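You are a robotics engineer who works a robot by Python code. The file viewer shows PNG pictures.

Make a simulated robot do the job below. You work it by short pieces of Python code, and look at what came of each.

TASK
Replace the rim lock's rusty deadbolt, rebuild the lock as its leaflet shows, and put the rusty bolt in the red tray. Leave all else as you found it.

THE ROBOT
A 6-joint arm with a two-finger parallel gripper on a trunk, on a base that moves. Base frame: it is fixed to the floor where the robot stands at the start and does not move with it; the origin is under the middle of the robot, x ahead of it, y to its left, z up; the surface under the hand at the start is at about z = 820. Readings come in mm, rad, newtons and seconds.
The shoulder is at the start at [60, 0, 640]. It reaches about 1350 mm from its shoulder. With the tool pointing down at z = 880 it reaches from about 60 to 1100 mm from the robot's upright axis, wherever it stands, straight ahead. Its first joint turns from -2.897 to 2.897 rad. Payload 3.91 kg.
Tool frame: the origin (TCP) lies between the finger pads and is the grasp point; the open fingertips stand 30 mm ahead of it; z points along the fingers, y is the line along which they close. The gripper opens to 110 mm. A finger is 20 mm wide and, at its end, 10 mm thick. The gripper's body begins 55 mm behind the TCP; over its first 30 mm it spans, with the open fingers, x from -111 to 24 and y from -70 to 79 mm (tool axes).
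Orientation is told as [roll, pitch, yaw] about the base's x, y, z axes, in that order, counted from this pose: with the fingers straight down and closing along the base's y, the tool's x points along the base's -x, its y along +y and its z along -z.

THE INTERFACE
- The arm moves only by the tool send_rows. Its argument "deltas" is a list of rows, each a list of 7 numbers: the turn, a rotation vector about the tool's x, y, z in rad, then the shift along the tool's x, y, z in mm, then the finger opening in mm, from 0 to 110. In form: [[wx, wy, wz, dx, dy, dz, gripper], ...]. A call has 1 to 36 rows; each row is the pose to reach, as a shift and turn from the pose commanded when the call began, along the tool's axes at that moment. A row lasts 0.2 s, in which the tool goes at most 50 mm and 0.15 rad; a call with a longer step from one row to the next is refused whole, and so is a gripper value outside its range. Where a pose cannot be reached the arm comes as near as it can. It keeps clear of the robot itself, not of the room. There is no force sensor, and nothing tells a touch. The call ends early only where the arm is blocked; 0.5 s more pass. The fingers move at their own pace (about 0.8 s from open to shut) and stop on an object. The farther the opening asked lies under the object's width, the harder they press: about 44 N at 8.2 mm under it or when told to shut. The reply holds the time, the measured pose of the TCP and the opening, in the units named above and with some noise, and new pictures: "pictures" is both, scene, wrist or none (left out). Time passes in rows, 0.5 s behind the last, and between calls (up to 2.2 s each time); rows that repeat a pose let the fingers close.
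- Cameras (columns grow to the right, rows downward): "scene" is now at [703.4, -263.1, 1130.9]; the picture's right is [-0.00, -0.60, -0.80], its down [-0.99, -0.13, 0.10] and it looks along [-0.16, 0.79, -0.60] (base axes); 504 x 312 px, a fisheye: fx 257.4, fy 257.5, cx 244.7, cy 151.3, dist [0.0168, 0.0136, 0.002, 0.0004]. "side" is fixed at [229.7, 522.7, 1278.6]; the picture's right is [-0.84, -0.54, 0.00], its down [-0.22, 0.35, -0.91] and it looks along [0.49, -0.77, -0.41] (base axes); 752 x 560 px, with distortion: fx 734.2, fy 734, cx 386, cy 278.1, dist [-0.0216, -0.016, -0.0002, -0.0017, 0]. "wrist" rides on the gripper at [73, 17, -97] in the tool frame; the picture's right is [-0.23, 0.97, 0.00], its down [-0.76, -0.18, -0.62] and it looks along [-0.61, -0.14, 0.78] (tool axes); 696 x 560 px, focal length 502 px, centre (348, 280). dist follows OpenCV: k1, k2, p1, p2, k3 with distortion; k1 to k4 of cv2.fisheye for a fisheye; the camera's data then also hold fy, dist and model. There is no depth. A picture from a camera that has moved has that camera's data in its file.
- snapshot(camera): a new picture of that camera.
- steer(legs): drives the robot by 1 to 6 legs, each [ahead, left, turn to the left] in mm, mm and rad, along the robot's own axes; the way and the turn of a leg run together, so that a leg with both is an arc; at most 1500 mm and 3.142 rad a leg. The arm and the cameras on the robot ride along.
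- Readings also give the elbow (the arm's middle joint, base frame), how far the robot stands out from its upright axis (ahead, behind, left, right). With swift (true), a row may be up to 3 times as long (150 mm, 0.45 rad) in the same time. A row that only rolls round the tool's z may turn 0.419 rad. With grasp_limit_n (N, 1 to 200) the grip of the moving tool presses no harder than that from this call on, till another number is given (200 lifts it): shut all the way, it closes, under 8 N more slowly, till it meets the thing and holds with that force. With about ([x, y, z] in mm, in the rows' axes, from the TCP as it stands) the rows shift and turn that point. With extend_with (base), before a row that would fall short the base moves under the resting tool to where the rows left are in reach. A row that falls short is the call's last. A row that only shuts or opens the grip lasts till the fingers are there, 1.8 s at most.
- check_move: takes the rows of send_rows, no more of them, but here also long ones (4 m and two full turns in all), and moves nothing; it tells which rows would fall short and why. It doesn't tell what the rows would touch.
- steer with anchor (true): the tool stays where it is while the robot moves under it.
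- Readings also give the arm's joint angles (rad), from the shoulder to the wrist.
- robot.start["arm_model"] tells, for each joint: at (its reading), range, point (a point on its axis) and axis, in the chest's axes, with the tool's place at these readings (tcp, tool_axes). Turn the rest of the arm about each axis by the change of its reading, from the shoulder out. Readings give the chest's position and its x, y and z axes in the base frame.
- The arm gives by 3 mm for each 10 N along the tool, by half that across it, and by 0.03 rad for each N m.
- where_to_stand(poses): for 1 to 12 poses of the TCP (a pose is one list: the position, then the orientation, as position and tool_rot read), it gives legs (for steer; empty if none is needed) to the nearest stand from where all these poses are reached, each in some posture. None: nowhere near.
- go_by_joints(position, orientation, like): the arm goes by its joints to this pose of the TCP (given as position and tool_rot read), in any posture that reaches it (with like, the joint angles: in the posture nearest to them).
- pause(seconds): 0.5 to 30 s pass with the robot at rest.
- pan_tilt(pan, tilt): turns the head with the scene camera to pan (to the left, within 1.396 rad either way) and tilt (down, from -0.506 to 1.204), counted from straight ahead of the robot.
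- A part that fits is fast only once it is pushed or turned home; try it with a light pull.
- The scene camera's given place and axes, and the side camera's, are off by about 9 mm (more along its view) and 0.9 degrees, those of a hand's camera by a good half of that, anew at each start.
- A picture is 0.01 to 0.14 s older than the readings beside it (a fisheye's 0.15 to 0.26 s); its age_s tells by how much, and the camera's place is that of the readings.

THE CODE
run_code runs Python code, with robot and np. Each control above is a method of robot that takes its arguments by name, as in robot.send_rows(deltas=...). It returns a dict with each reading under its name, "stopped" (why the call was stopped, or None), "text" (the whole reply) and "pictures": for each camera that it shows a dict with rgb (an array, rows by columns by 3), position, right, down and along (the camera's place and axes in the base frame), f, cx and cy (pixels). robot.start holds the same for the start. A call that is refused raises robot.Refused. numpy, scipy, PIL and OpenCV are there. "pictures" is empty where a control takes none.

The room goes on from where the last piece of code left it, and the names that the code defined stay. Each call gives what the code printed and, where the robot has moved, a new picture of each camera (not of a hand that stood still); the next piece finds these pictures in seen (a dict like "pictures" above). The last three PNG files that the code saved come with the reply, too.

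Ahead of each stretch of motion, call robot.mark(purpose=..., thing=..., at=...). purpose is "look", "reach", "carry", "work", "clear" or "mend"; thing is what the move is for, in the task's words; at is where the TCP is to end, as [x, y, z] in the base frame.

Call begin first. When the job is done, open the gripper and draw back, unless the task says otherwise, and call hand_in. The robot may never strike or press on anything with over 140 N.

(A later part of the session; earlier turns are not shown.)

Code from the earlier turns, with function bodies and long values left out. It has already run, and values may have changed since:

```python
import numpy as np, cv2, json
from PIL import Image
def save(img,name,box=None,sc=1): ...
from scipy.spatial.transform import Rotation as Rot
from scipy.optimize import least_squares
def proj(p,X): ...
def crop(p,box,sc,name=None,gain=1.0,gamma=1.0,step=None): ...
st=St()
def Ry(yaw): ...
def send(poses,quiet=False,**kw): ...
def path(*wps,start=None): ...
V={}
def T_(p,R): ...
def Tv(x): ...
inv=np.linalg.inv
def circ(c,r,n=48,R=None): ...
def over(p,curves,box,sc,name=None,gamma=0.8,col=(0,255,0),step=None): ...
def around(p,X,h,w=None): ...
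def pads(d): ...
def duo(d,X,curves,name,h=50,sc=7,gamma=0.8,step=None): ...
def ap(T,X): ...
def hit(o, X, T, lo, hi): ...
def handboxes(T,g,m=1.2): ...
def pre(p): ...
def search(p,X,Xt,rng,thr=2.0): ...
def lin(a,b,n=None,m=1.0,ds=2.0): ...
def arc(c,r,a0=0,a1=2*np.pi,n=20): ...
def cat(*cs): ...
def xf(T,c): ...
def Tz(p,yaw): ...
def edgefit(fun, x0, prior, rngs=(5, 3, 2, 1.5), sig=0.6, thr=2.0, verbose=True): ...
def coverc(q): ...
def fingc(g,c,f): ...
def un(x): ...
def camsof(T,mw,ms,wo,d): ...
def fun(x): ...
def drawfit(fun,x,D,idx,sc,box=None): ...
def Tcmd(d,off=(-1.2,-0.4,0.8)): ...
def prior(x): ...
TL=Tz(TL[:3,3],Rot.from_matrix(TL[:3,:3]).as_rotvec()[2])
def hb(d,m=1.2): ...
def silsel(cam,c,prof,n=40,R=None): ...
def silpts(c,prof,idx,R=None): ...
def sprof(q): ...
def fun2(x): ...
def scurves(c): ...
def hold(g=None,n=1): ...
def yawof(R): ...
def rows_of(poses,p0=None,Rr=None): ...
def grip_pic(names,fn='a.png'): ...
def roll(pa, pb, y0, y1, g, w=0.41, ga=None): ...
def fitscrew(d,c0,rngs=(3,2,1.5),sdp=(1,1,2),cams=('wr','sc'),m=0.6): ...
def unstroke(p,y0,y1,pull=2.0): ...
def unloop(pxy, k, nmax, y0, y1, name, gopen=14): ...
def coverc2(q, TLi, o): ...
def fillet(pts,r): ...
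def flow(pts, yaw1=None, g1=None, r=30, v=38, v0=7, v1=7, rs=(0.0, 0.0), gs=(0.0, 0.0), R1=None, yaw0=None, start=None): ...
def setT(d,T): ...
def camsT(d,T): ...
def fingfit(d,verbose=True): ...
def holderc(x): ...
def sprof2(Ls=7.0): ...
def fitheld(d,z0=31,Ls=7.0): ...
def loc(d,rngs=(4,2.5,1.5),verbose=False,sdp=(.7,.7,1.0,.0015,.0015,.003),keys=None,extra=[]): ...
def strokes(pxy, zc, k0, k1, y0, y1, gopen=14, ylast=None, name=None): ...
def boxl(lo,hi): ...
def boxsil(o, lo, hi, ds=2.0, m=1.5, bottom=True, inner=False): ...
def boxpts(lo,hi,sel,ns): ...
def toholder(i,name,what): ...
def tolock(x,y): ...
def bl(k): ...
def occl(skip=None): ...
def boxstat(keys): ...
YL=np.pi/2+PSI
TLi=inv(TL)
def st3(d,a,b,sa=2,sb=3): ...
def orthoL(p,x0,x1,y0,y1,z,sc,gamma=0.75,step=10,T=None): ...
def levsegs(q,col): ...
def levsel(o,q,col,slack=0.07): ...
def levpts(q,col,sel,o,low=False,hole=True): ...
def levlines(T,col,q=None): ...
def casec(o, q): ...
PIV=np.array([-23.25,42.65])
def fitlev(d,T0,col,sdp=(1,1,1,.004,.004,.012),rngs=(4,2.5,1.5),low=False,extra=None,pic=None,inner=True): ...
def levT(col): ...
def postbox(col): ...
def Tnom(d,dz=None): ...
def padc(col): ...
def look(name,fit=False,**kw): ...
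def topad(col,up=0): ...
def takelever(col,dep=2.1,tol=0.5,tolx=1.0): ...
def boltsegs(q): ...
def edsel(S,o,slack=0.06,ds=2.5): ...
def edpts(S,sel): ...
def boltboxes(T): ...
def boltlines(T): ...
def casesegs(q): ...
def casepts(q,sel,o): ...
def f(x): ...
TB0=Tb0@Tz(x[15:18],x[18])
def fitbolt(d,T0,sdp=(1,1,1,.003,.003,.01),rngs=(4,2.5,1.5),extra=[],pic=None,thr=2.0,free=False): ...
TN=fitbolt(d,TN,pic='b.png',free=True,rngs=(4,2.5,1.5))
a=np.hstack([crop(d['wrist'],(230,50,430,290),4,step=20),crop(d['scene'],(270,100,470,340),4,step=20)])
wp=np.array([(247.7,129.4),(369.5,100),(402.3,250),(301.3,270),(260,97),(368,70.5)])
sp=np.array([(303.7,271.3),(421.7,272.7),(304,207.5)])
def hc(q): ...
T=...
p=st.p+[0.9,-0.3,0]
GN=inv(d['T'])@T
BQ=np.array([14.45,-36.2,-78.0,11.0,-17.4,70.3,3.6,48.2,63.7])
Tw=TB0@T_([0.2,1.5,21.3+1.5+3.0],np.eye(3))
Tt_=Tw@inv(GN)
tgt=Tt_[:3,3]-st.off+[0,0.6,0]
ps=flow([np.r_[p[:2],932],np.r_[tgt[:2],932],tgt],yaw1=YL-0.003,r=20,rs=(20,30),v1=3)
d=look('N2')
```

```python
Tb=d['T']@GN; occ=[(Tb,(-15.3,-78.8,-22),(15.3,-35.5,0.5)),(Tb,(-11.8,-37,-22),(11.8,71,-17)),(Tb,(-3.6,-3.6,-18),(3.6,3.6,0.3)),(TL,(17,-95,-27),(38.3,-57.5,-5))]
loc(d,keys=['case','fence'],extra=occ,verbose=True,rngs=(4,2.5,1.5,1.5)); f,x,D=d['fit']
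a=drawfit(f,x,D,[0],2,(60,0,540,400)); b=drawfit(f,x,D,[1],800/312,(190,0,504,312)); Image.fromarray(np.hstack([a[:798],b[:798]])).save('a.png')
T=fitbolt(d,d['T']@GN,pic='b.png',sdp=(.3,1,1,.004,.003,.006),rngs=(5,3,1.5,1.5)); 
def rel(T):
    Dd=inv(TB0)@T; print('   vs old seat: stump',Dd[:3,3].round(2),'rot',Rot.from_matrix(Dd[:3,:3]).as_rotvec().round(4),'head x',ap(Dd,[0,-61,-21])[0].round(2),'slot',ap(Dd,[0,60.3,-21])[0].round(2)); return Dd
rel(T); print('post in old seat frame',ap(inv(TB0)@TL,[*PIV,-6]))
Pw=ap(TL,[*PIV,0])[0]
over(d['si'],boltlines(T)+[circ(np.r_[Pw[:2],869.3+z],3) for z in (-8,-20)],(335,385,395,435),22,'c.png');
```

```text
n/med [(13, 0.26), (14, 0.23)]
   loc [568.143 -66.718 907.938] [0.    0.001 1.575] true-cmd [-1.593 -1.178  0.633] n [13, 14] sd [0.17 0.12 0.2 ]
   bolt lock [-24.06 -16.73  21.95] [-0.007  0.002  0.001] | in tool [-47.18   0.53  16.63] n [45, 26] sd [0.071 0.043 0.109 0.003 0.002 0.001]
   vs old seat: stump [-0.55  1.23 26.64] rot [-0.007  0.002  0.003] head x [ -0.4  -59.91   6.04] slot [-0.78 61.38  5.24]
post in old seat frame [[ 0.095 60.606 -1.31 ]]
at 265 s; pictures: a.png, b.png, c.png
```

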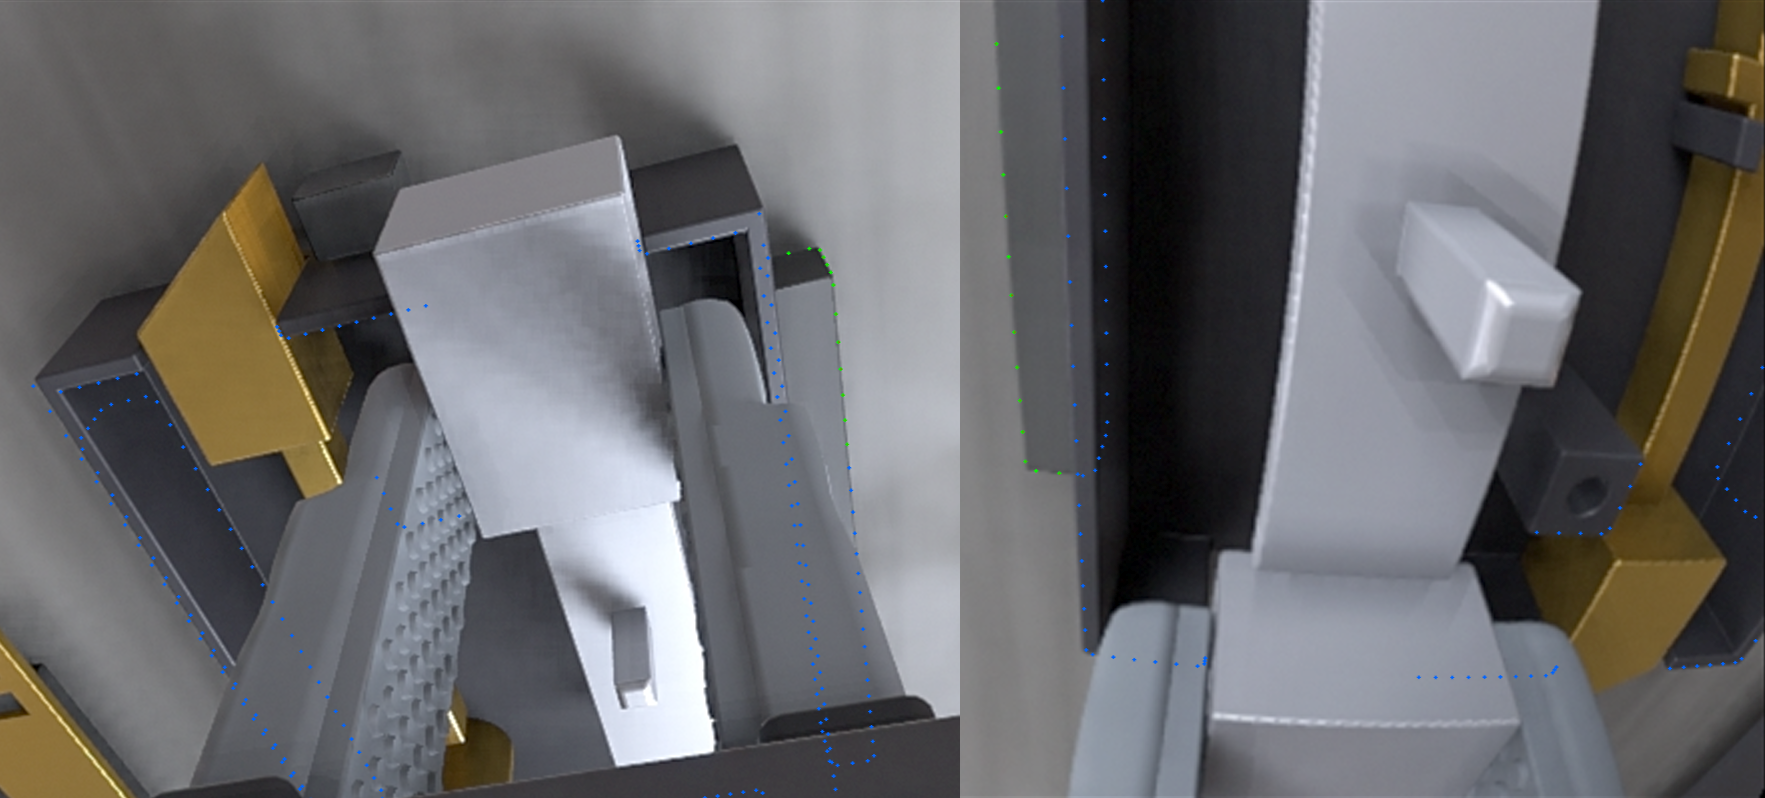

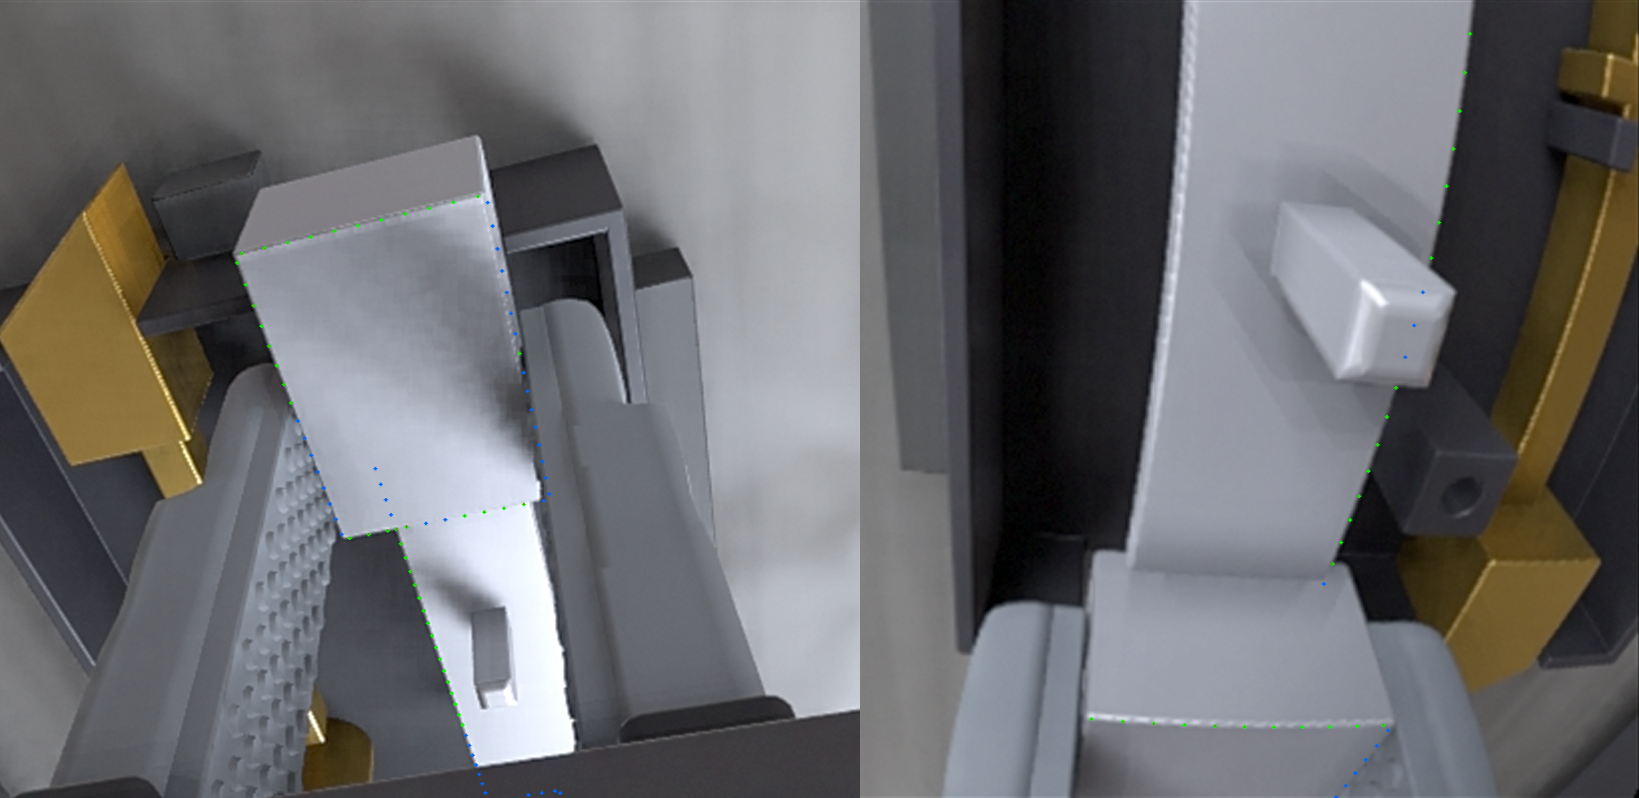

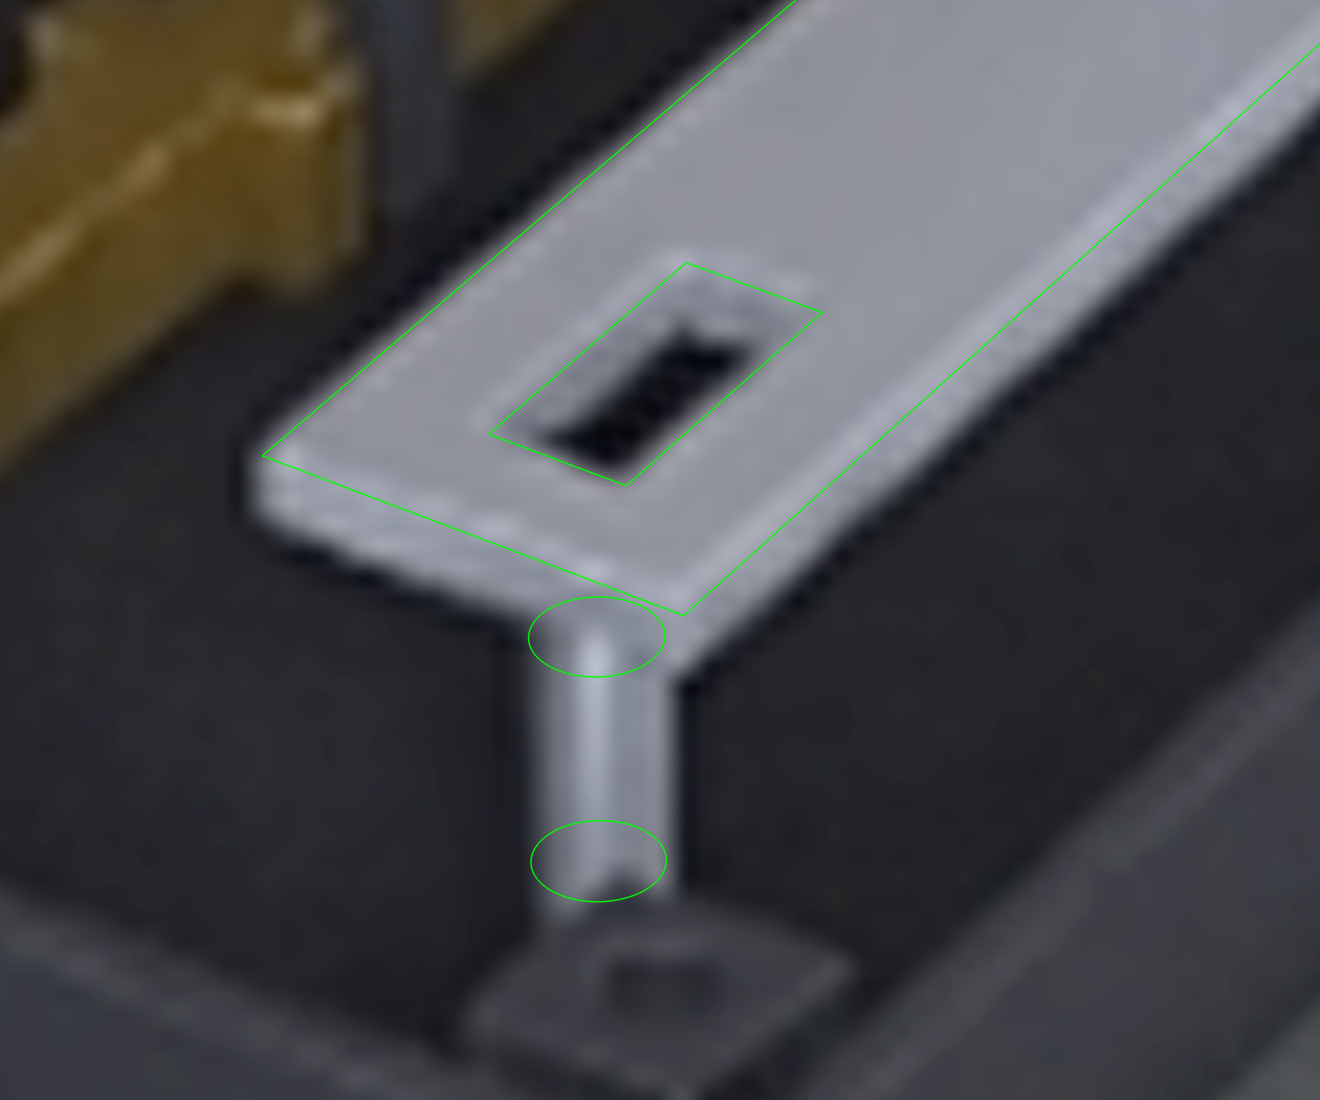

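```python
CASE=(TL,(-55,-80,-33),(55,80,-4.2))
setT(d,Tnom(d)); loc(d,keys=['case','fence'],extra=occ,verbose=True,rngs=(4,2.5,1.5,1.5)); f,x,D=d['fit']
a=drawfit(f,x,D,[0],2,(60,0,540,400)); b=drawfit(f,x,D,[1],800/312,(190,0,504,312)); Image.fromarray(np.hstack([a[:798],b[:798]])).save('a.png')
T=fitbolt(d,d['T']@GN,sdp=(.3,1,1,.004,.003,.006),rngs=(5,3,1.5,1.5)); rel(T)
# the old bolt in its seat, seen with the same tools
d1=V['R1']; setT(d1,Tnom(d1)); loc(d1,keys=['case','fence'],extra=boltboxes(TB0)+occ[3:],verbose=True,rngs=(4,2.5,1.5,1.5)); T1=fitbolt(d1,TB0,rngs=(5,3,1.5,1.5),pic='b.png'); rel(T1);
```

```text
n/med [(45, 0.34), (48, 0.47)]
   loc [568.389 -66.595 907.624] [0.002 0.002 1.578] true-cmd [-1.347 -1.055  0.319] n [45, 48] sd [0.07 0.08 0.07]
   bolt lock [-24.01 -16.63  21.59] [-0.008  0.004  0.004] | in tool [-47.18   0.53  16.63] n [45, 26] sd [0.071 0.043 0.109 0.003 0.002 0.001]
   vs old seat: stump [-0.51  1.33 26.28] rot [-0.008  0.004  0.007] head x [ -0.17 -59.83   5.74] slot [-0.99 61.46  4.82]
n/med [(44, 0.19), (35, 0.6)]
   loc [568.08  -68.149 882.881] [0.001 0.001 1.584] true-cmd [-1.887 -1.32   2.184] n [44, 35] sd [0.05 0.07 0.06]
   bolt lock [-23.37 -17.55  -5.19] [ 0.001 -0.     0.004] | in tool [-47.77  -0.7   18.75] n [88, 18] sd [0.057 0.044 0.112 0.003 0.002 0.001]
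   vs old seat: stump [ 0.13  0.4  -0.5 ] rot [ 0.001 -0.     0.006] head x [  0.53 -60.58 -21.55] slot [ -0.25  60.72 -21.46]
at 265 s; pictures: a.png, b.png
```

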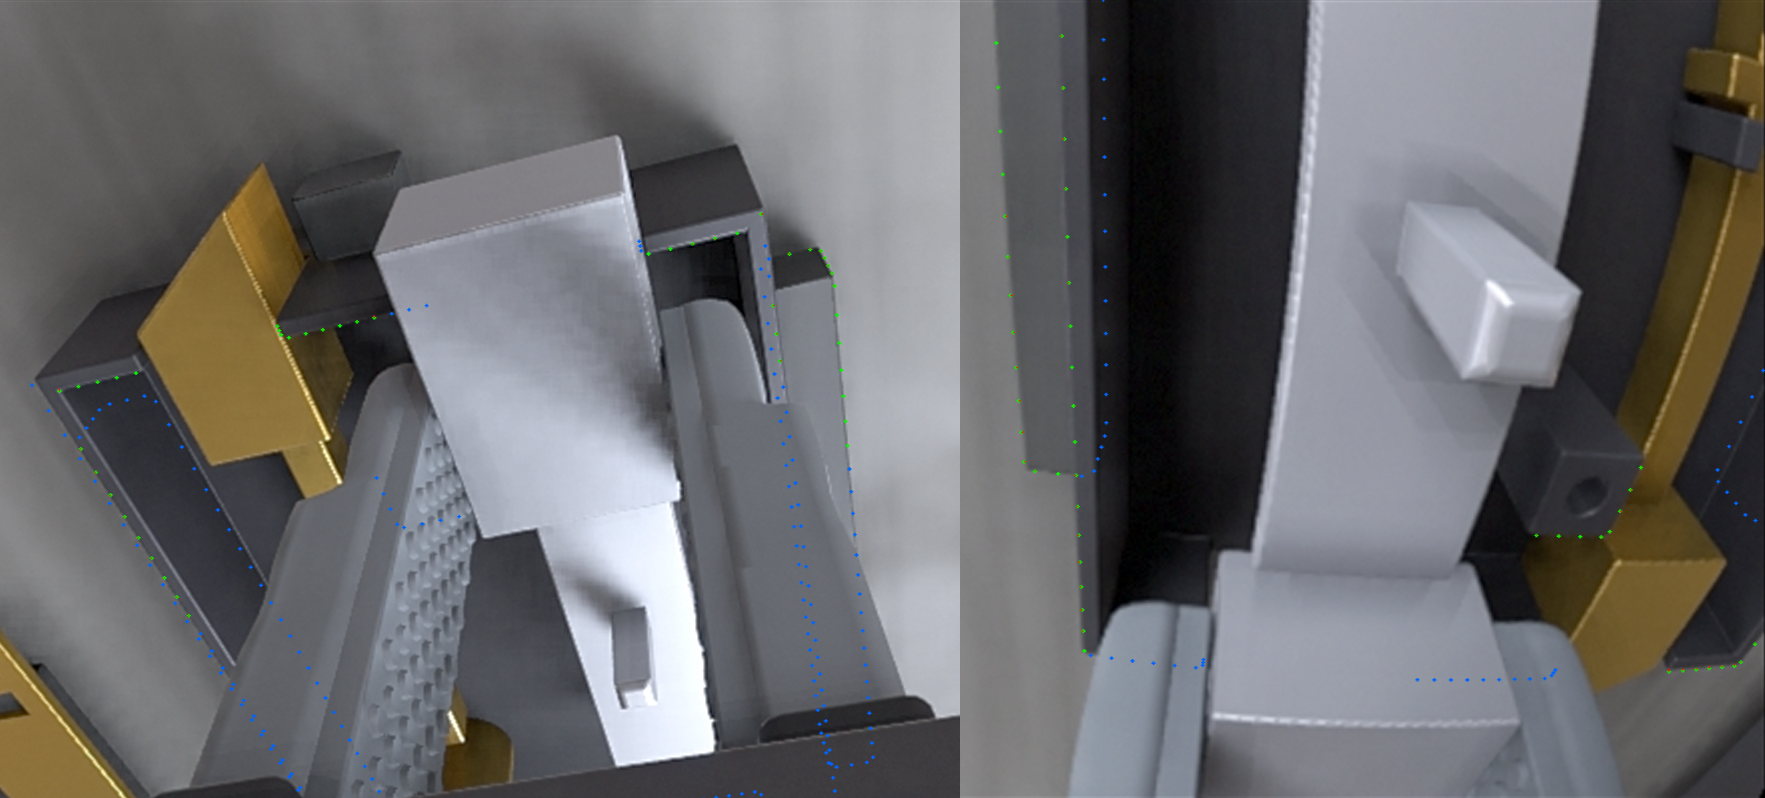

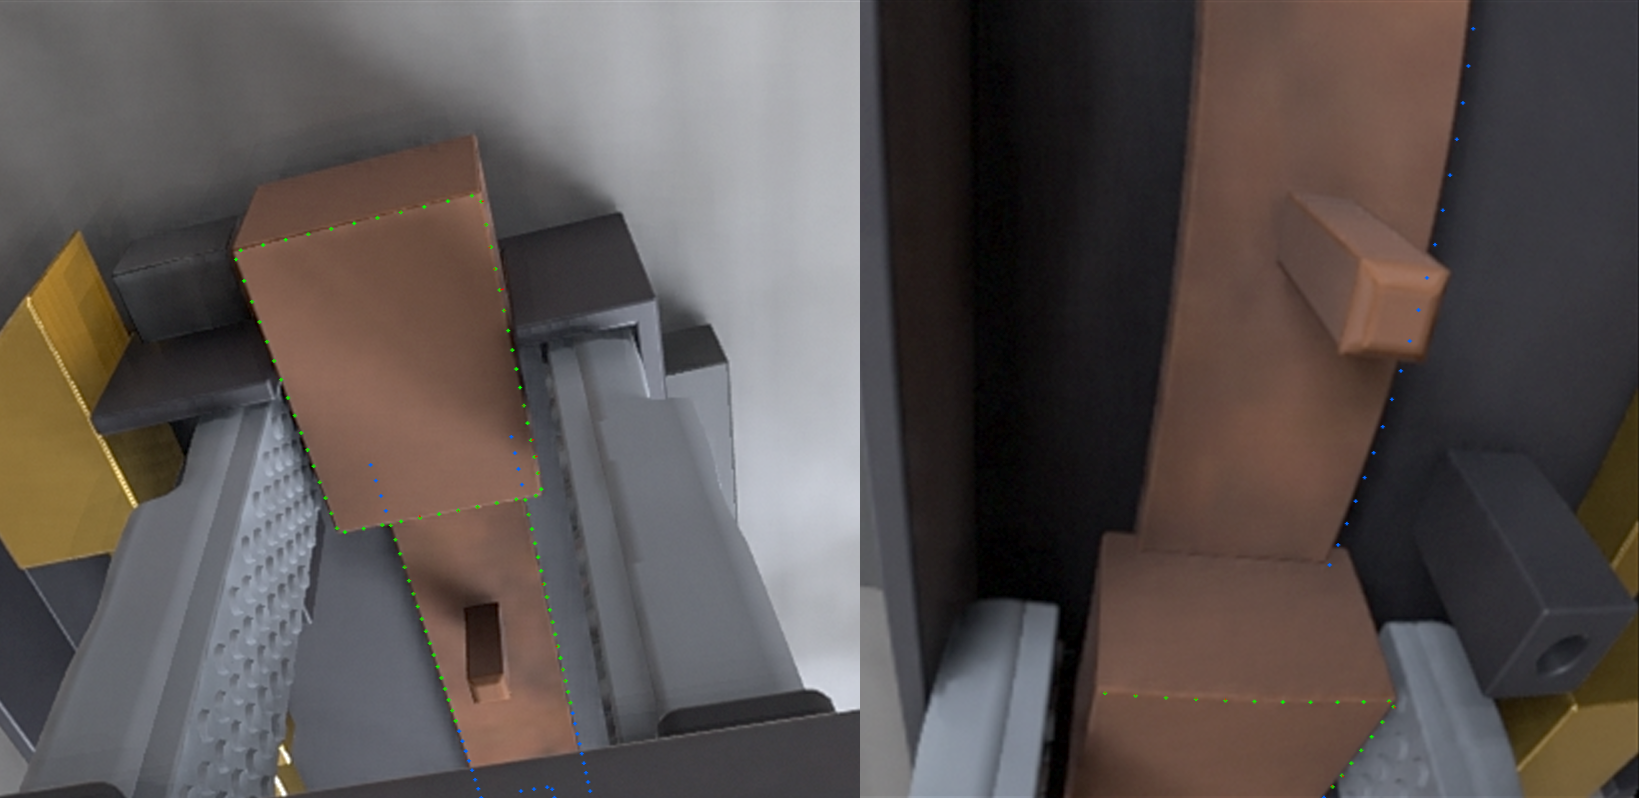

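```python
import inspect
print(st.p, yawof(st.R), st.g, st.off)
```

```text
[569.736 -65.54  907.305] 1.577852251819276 0.0 [-1.5 -0.6  0.9]
at 265 s; pictures: none, as the robot has not moved
```

```python
d=V['N2']
print(d['T'][:3,3], d['cmd'][0], d['read'].keys())
print(BQ); print(GN); print(TLi@TB0)
Tb=d['T']@GN
im1=over(d['wr'],[(c,(0,255,0)) for c in boltlines(TB0)] ,(0,0,696,560),1.6)
Image.fromarray(im1).save('a.png')
save(d['scene']['rgb'],'b.png',sc=2.2)
save(d['side']['rgb'],'c.png',sc=1.5)
```

```text
[568.389 -66.595 907.624] [569.736 -65.54  907.305] dict_keys(['stopped', 'text', 't', 'position', 'tool_rot', 'gripper_width', 'joint angles', 'elbow', "joints allow a turn about the tool's z of", 'robot x, y, heading', 'stands out', 'chest position', 'chest axes', 'head pan, tilt'])
[ 14.45 -36.2  -78.    11.   -17.4   70.3    3.6   48.2   63.7 ]
[[ -0.006  -1.     -0.    -47.448]
 [ -1.      0.006   0.      0.   ]
 [ -0.      0.     -1.     17.817]
 [  0.      0.      0.      1.   ]]
[[  1.      0.003   0.    -23.505]
 [ -0.003   1.      0.    -17.955]
 [  0.      0.      1.     -4.69 ]
 [  0.      0.      0.      1.   ]]
at 265 s; pictures: a.png, b.png, c.png
```

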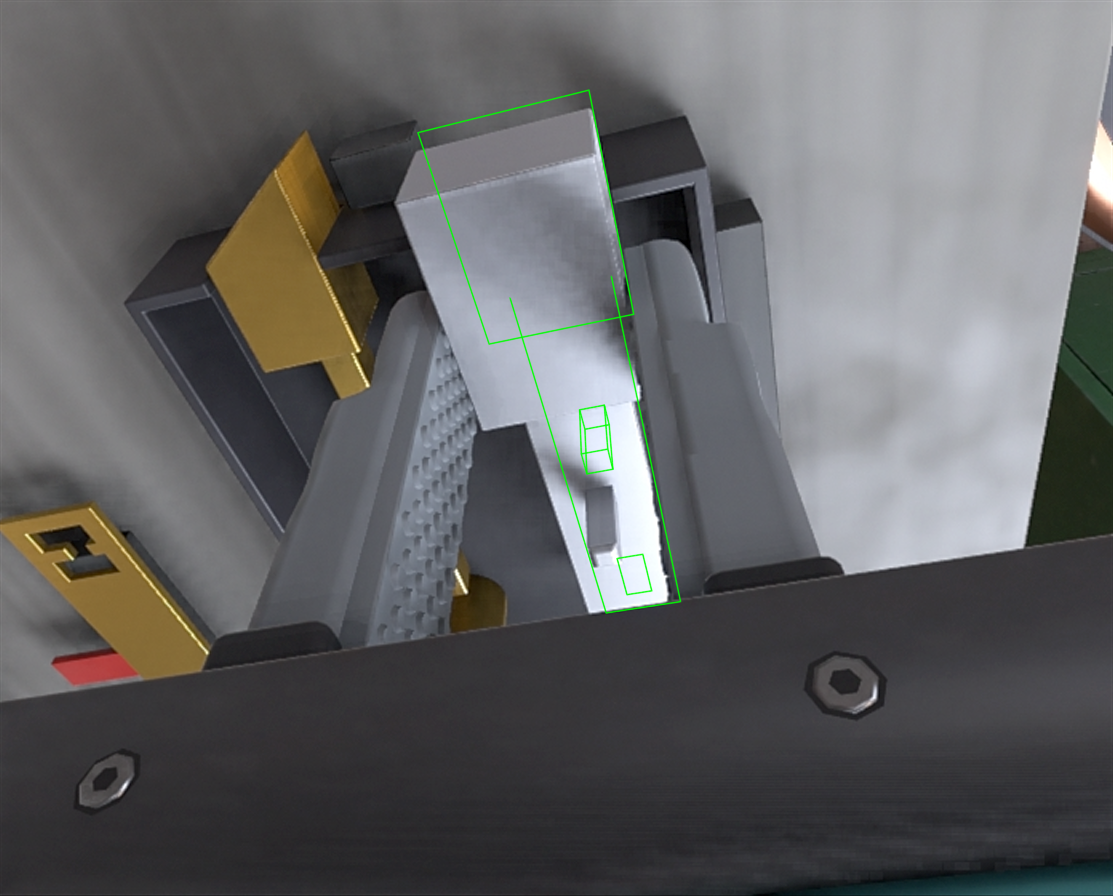

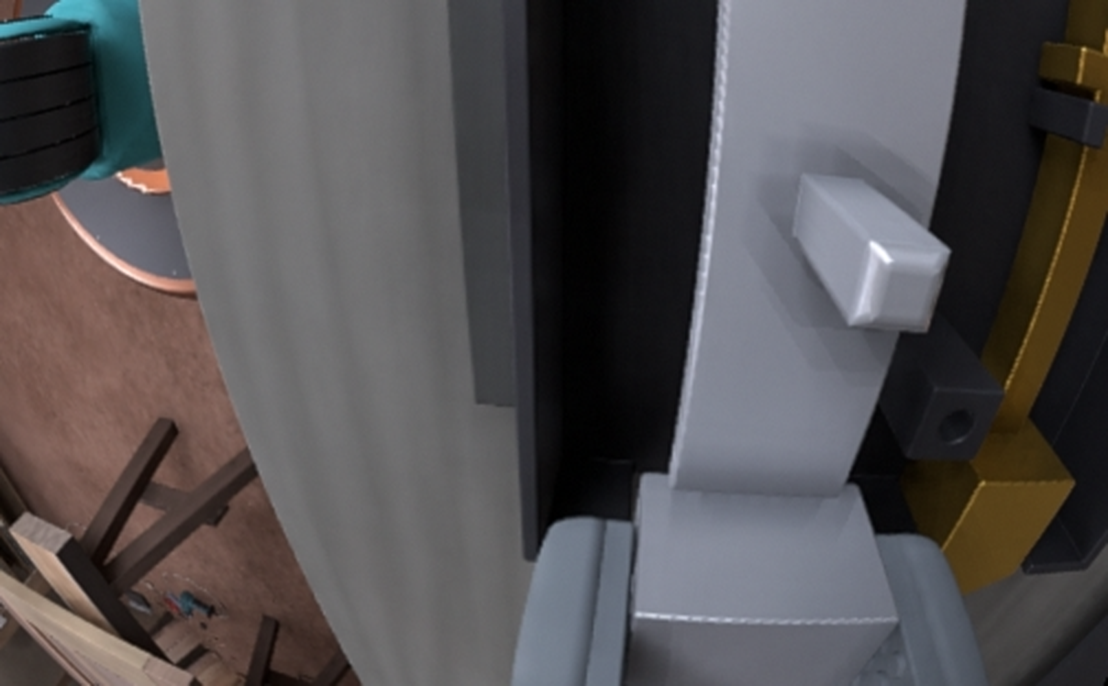

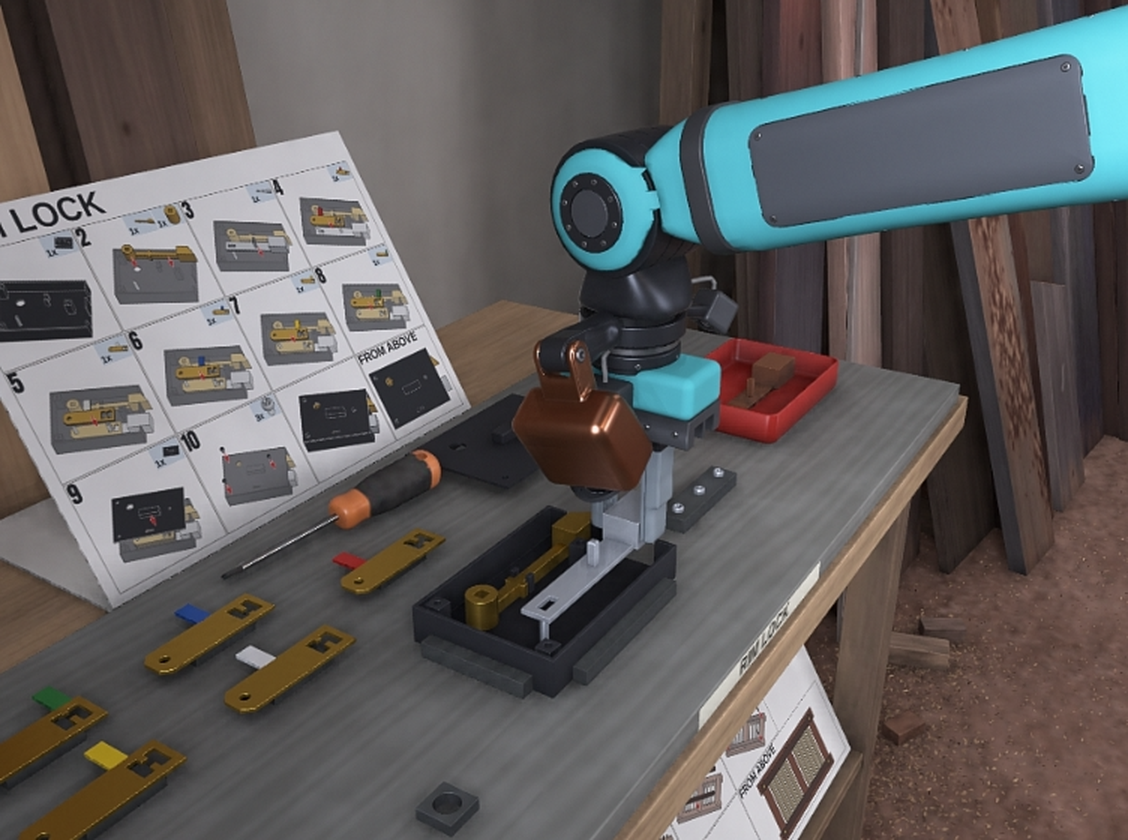

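```python
robot.mark(purpose='carry',thing='new deadbolt',at=[569,-67,881])
p0=st.p.copy(); R1=Ry(yawof(st.R)-0.001)
ps=path((p0+[0.6,0.2,-2.5],R1,None,dict(n=2)),(p0+[0.55,0.2,-12],R1,None,dict(n=4)))
send(ps+ps[-1:])
d=look('N3'); 
Tb=fitbolt(d,d['T']@GN,pic='a.png'); rel(Tb)
save(d['side']['rgb'],'c.png',box=(260,280,480,480),sc=4)
```

```text
t 267.0 pos [568.9, -64.5, 898.6] rot [0.0, -0.003, 1.574] grip 28.5 stopped None
   cmd [570.286 -65.34  895.305] [0.    0.    1.577] meas-cmd [-1.386  0.84   3.295] [ 0.003  0.    -0.003] J [0.126, -0.117, 0.0, 2.011, 0.002, 1.246, -1.703]
   bolt lock [-23.38 -15.94  10.25] [-0.006  0.001  0.001] | in tool [-47.19   0.5   16.61] n [46, 26] sd [0.072 0.042 0.099 0.002 0.002 0.001]
   vs old seat: stump [ 0.12  2.01 14.94] rot [-0.006  0.001  0.003] head x [  0.29 -59.1   -5.72] slot [-0.11 62.2  -6.4 ]
at 267 s; pictures: scene, wrist, side, a.png, c.png
```

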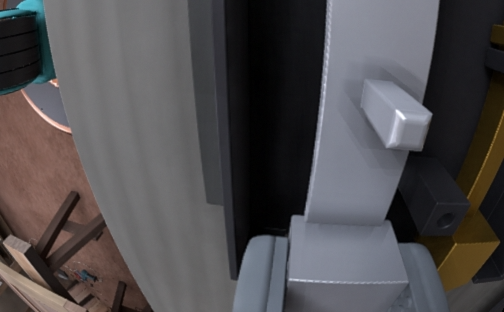

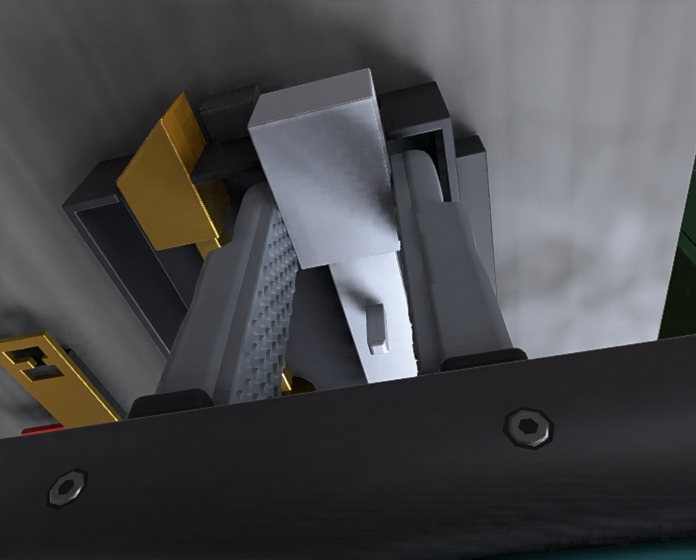

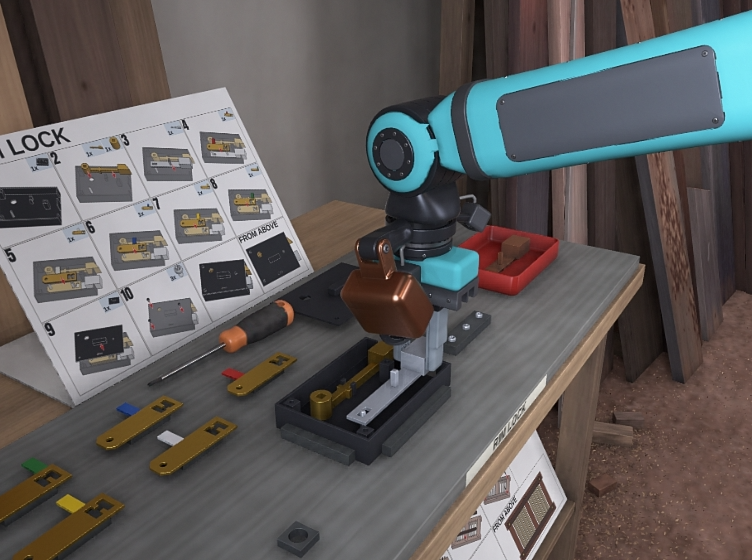

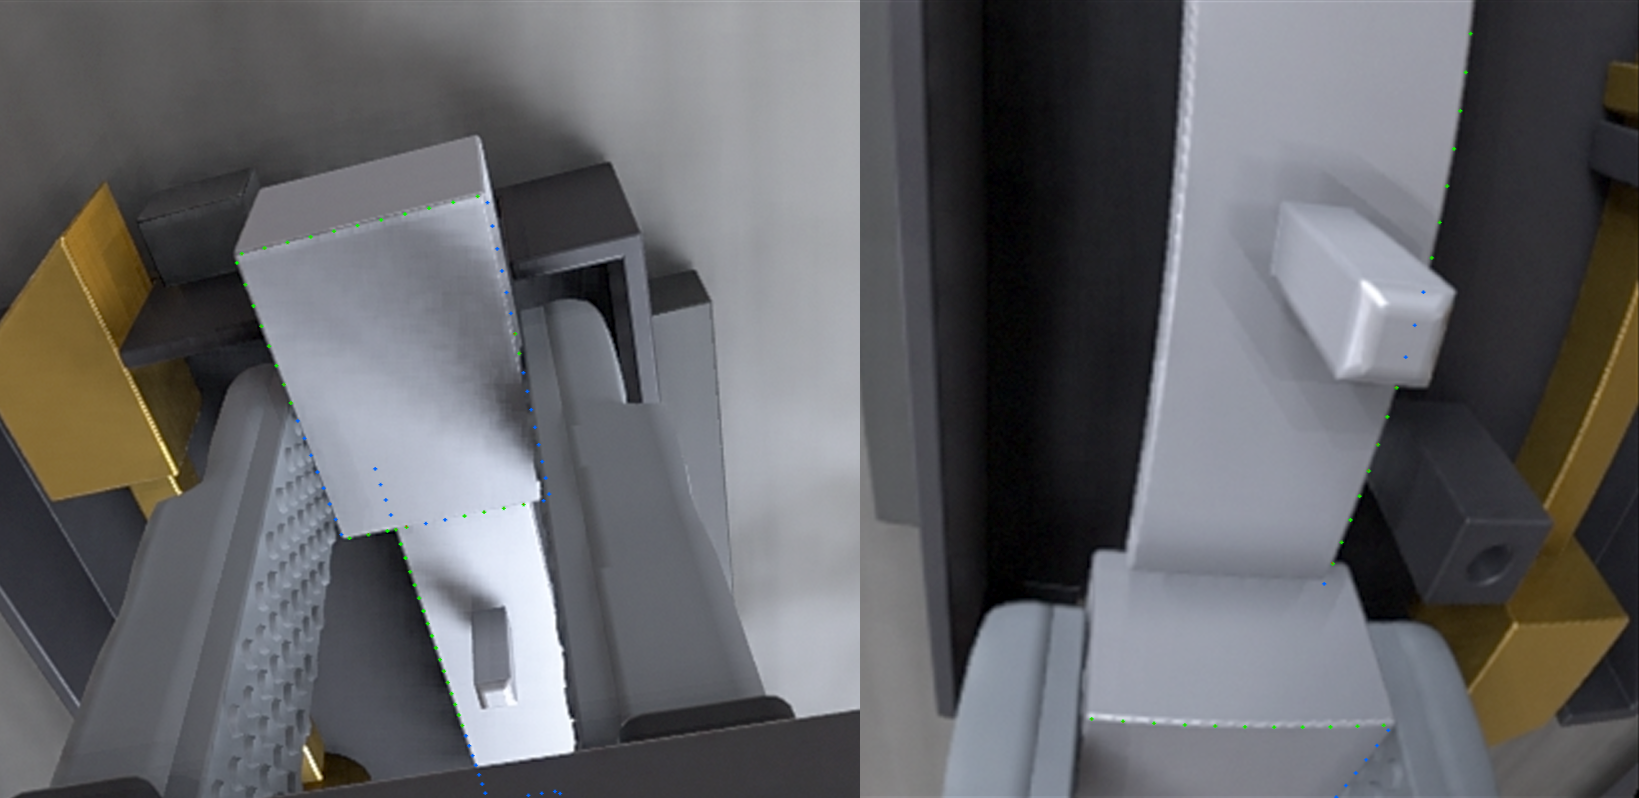

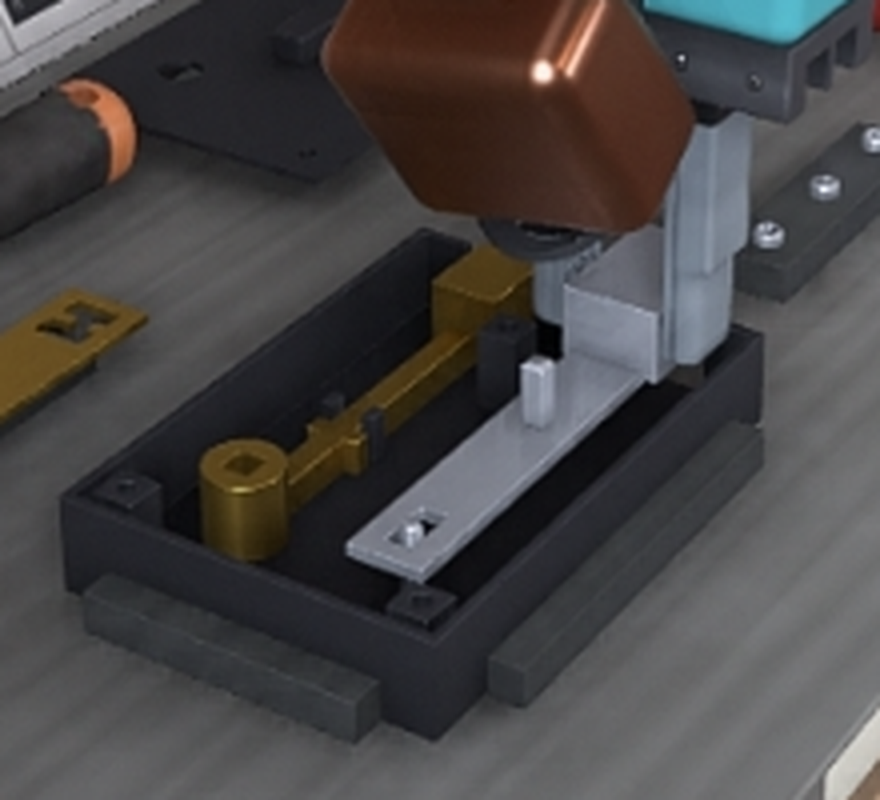

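```python
for p,R,g,r in st.log[-8:]:
    print(p.round(1),g,np.array(r['position'])-p, r['tool_rot'], r['gripper_width'])
for n in ['N2','N3']:
    d=V[n]; setT(d,Tnom(d)); 
    if n=='N3': setT(d,T_(d['T'][:3,3]+[0,0,1.5],d['T'][:3,:3]))
    Tb=fitbolt(d,d['T']@GN)
    loc(d,keys=['case','fence'],extra=boltboxes(Tb),sdp=(1,1,2,.003,.003,.003))
    Tb=fitbolt(d,d['T']@GN); rel(Tb)
f,x,D=d['fit']
a=drawfit(f,x,D,[0],2,(40,40,560,420)); Image.fromarray(a).save('a.png')
Image.fromarray(np.hstack([crop(V[n]['wrist'],(360,90,480,230),6,gamma=0.7) for n in ['N2','N3']])).save('b.png')
Image.fromarray(np.hstack([crop(V[n]['wrist'],(170,110,290,250),6,gamma=0.6) for n in ['N2','N3']])).save('c.png')
```

```text
[ 628.  -447.4  914.1] 0.0 [-1.1  2.5  2. ] [0.003, -0.002, 1.585] 28.2
[ 628.  -447.4  879.6] 0.0 [-0.7  1.7  2.9] [0.003, -0.002, 1.585] 28.2
[ 628.  -447.4  879.6] 42 [-1.   1.9  1.8] [0.003, -0.002, 1.585] 42.4
[661.5 398.6 924.1] 50.0 [-0.9  2.4  2.2] [-0.004, 0.004, 0.005] 49.6
[660.2 396.7 876.9] 36.0 [-2.496  1.707  1.35 ] [-0.003, 0.002, 0.004] 35.7
[661.1 396.4 876.9] 0 [-1.496  0.607  1.45 ] [-0.005, 0.004, 0.004] 28.5
[569.7 -65.5 907.3] 0.0 [-1.536  0.34   0.495] [0.002, -0.003, 1.574] 28.5
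[570.3 -65.3 895.3] 0.0 [-1.386  0.84   3.295] [0.0, -0.003, 1.574] 28.5
   bolt lock [-24.06 -16.13  22.3 ] [-0.005  0.001  0.003] | in tool [-47.19   0.58  16.56] n [45, 27] sd [0.072 0.042 0.1   0.002 0.002 0.001]
   loc [568.485 -66.516 907.675] [0.004 0.004 1.578] true-cmd [-1.251 -0.976  0.37 ] n [46, 48] sd [0.09 0.1  0.08]
   bolt lock [-23.99 -16.56  21.62] [-0.008  0.005  0.005] | in tool [-47.19   0.58  16.56] n [45, 27] sd [0.072 0.042 0.1   0.002 0.002 0.001]
   vs old seat: stump [-0.49  1.39 26.31] rot [-0.008  0.005  0.007] head x [ -0.13 -59.77   5.8 ] slot [-1.04 61.52  4.83]
   bolt lock [-23.38 -15.94  11.75] [-0.006  0.001  0.001] | in tool [-47.19   0.5   16.61] n [46, 26] sd [0.072 0.042 0.099 0.002 0.002 0.001]
   loc [568.993 -66.182 897.081] [-0.    -0.     1.578] true-cmd [-1.293 -0.842  1.776] n [49, 45] sd [0.07 0.08 0.07]
   bolt lock [-23.32 -16.16  11.2 ] [-0.004  0.001  0.004] | in tool [-47.19   0.5   16.61] n [46, 26] sd [0.072 0.042 0.099 0.002 0.002 0.001]
   vs old seat: stump [ 0.18  1.79 15.89] rot [-0.004  0.001  0.006] head x [  0.54 -59.29  -4.86] slot [-0.22 62.01 -5.36]
at 267 s; pictures: a.png, b.png, c.png
```

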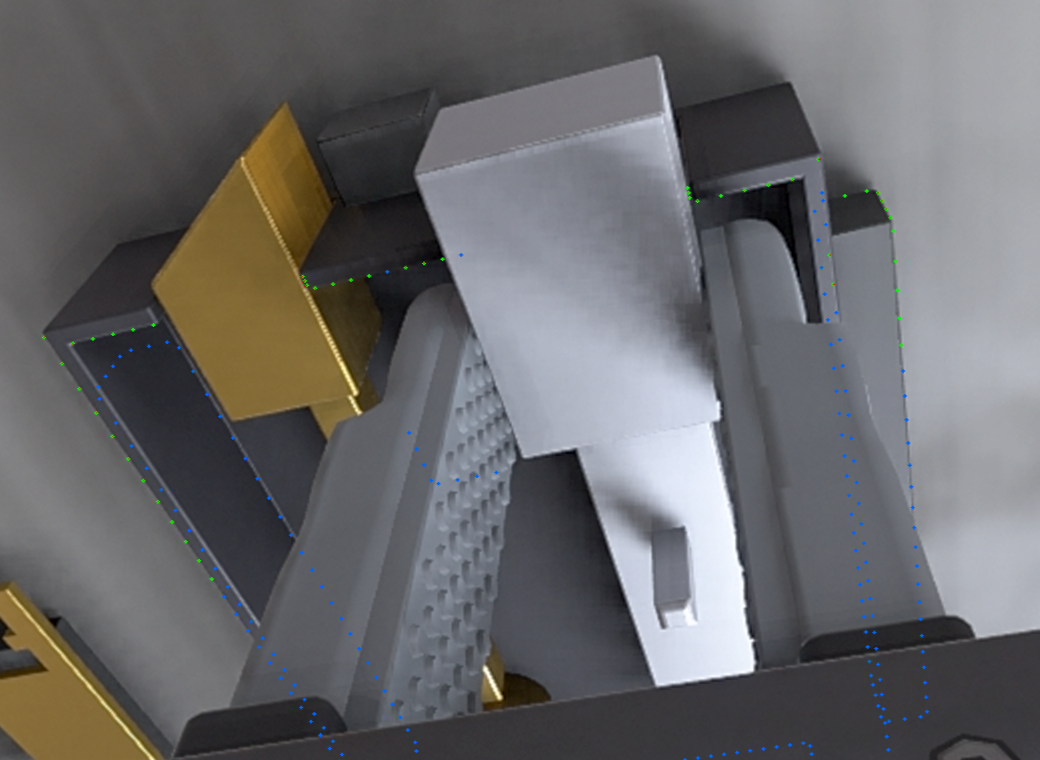

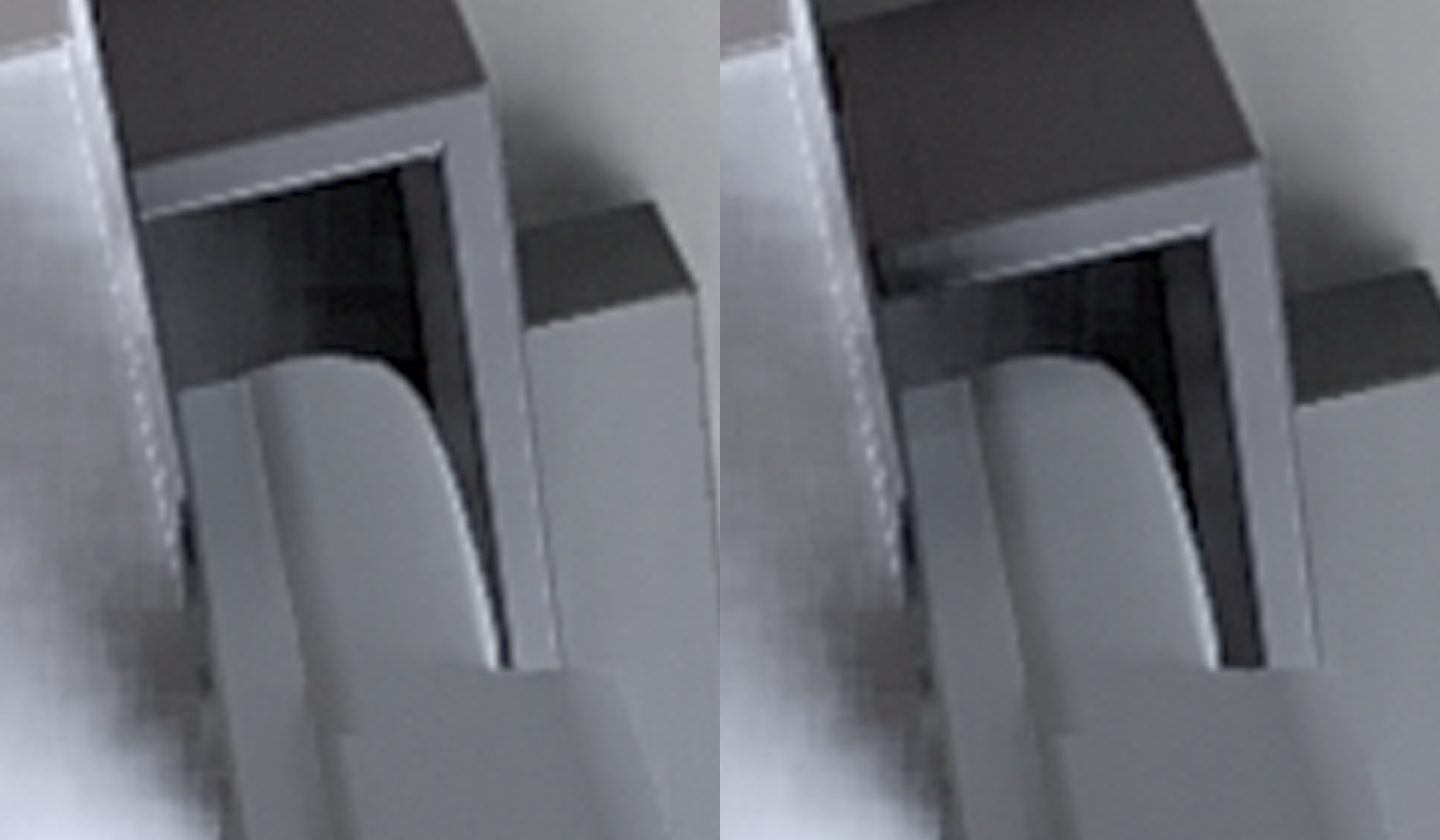

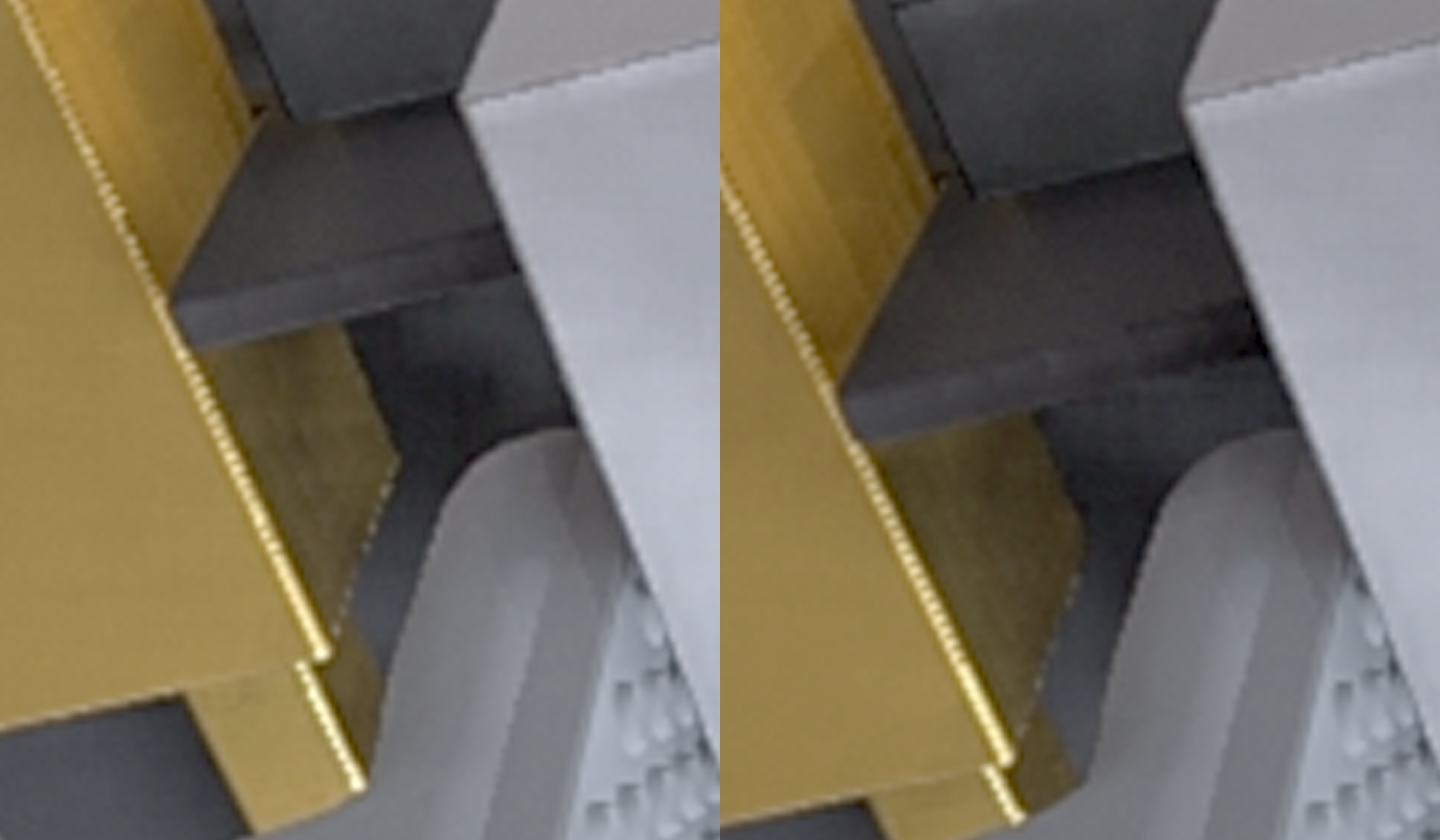

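```python
p0=st.p.copy()
ps=path((p0+[-0.1,-0.6,-9],None,None,dict(n=3)),(p0+[-0.15,-1.5,-16.3],None,None,dict(n=3)))
send(ps+ps[-1:])
d=look('N4'); 
Tb=fitbolt(d,d['T']@GN)
loc(d,keys=['case','fence'],extra=boltboxes(Tb),sdp=(1,1,2,.003,.003,.003))
Tb=fitbolt(d,d['T']@GN,pic='a.png'); rel(Tb)
save(d['side']['rgb'],'c.png',box=(260,280,480,480),sc=4)
```

```text
t 268.5 pos [569.5, -64.3, 881.5] rot [0.0, -0.003, 1.574] grip 28.5 stopped None
   cmd [570.136 -66.84  879.005] [0.    0.    1.577] meas-cmd [-0.636  2.54   2.495] [ 0.003  0.    -0.003] J [0.129, -0.11, 0.0, 2.033, 0.002, 1.216, -1.707]
   bolt lock [-23.46 -17.17  -6.37] [-0.001  0.     0.002] | in tool [-47.46   0.41  16.93] n [53, 26] sd [0.071 0.04  0.098 0.002 0.002 0.001]
   loc [569.323 -67.565 881.007] [ 0.004 -0.001  1.579] true-cmd [-0.813 -0.725  2.002] n [33, 34] sd [0.05 0.07 0.07]
   bolt lock [-23.06 -17.27  -5.18] [0.001 0.004 0.007] | in tool [-47.46   0.41  16.93] n [53, 26] sd [0.071 0.04  0.098 0.002 0.002 0.001]
   vs old seat: stump [ 0.45  0.68 -0.49] rot [0.001 0.004 0.009] head x [  0.94 -60.29 -21.55] slot [ -0.22  61.   -21.42]
at 269 s; pictures: scene, wrist, side, a.png, c.png
```

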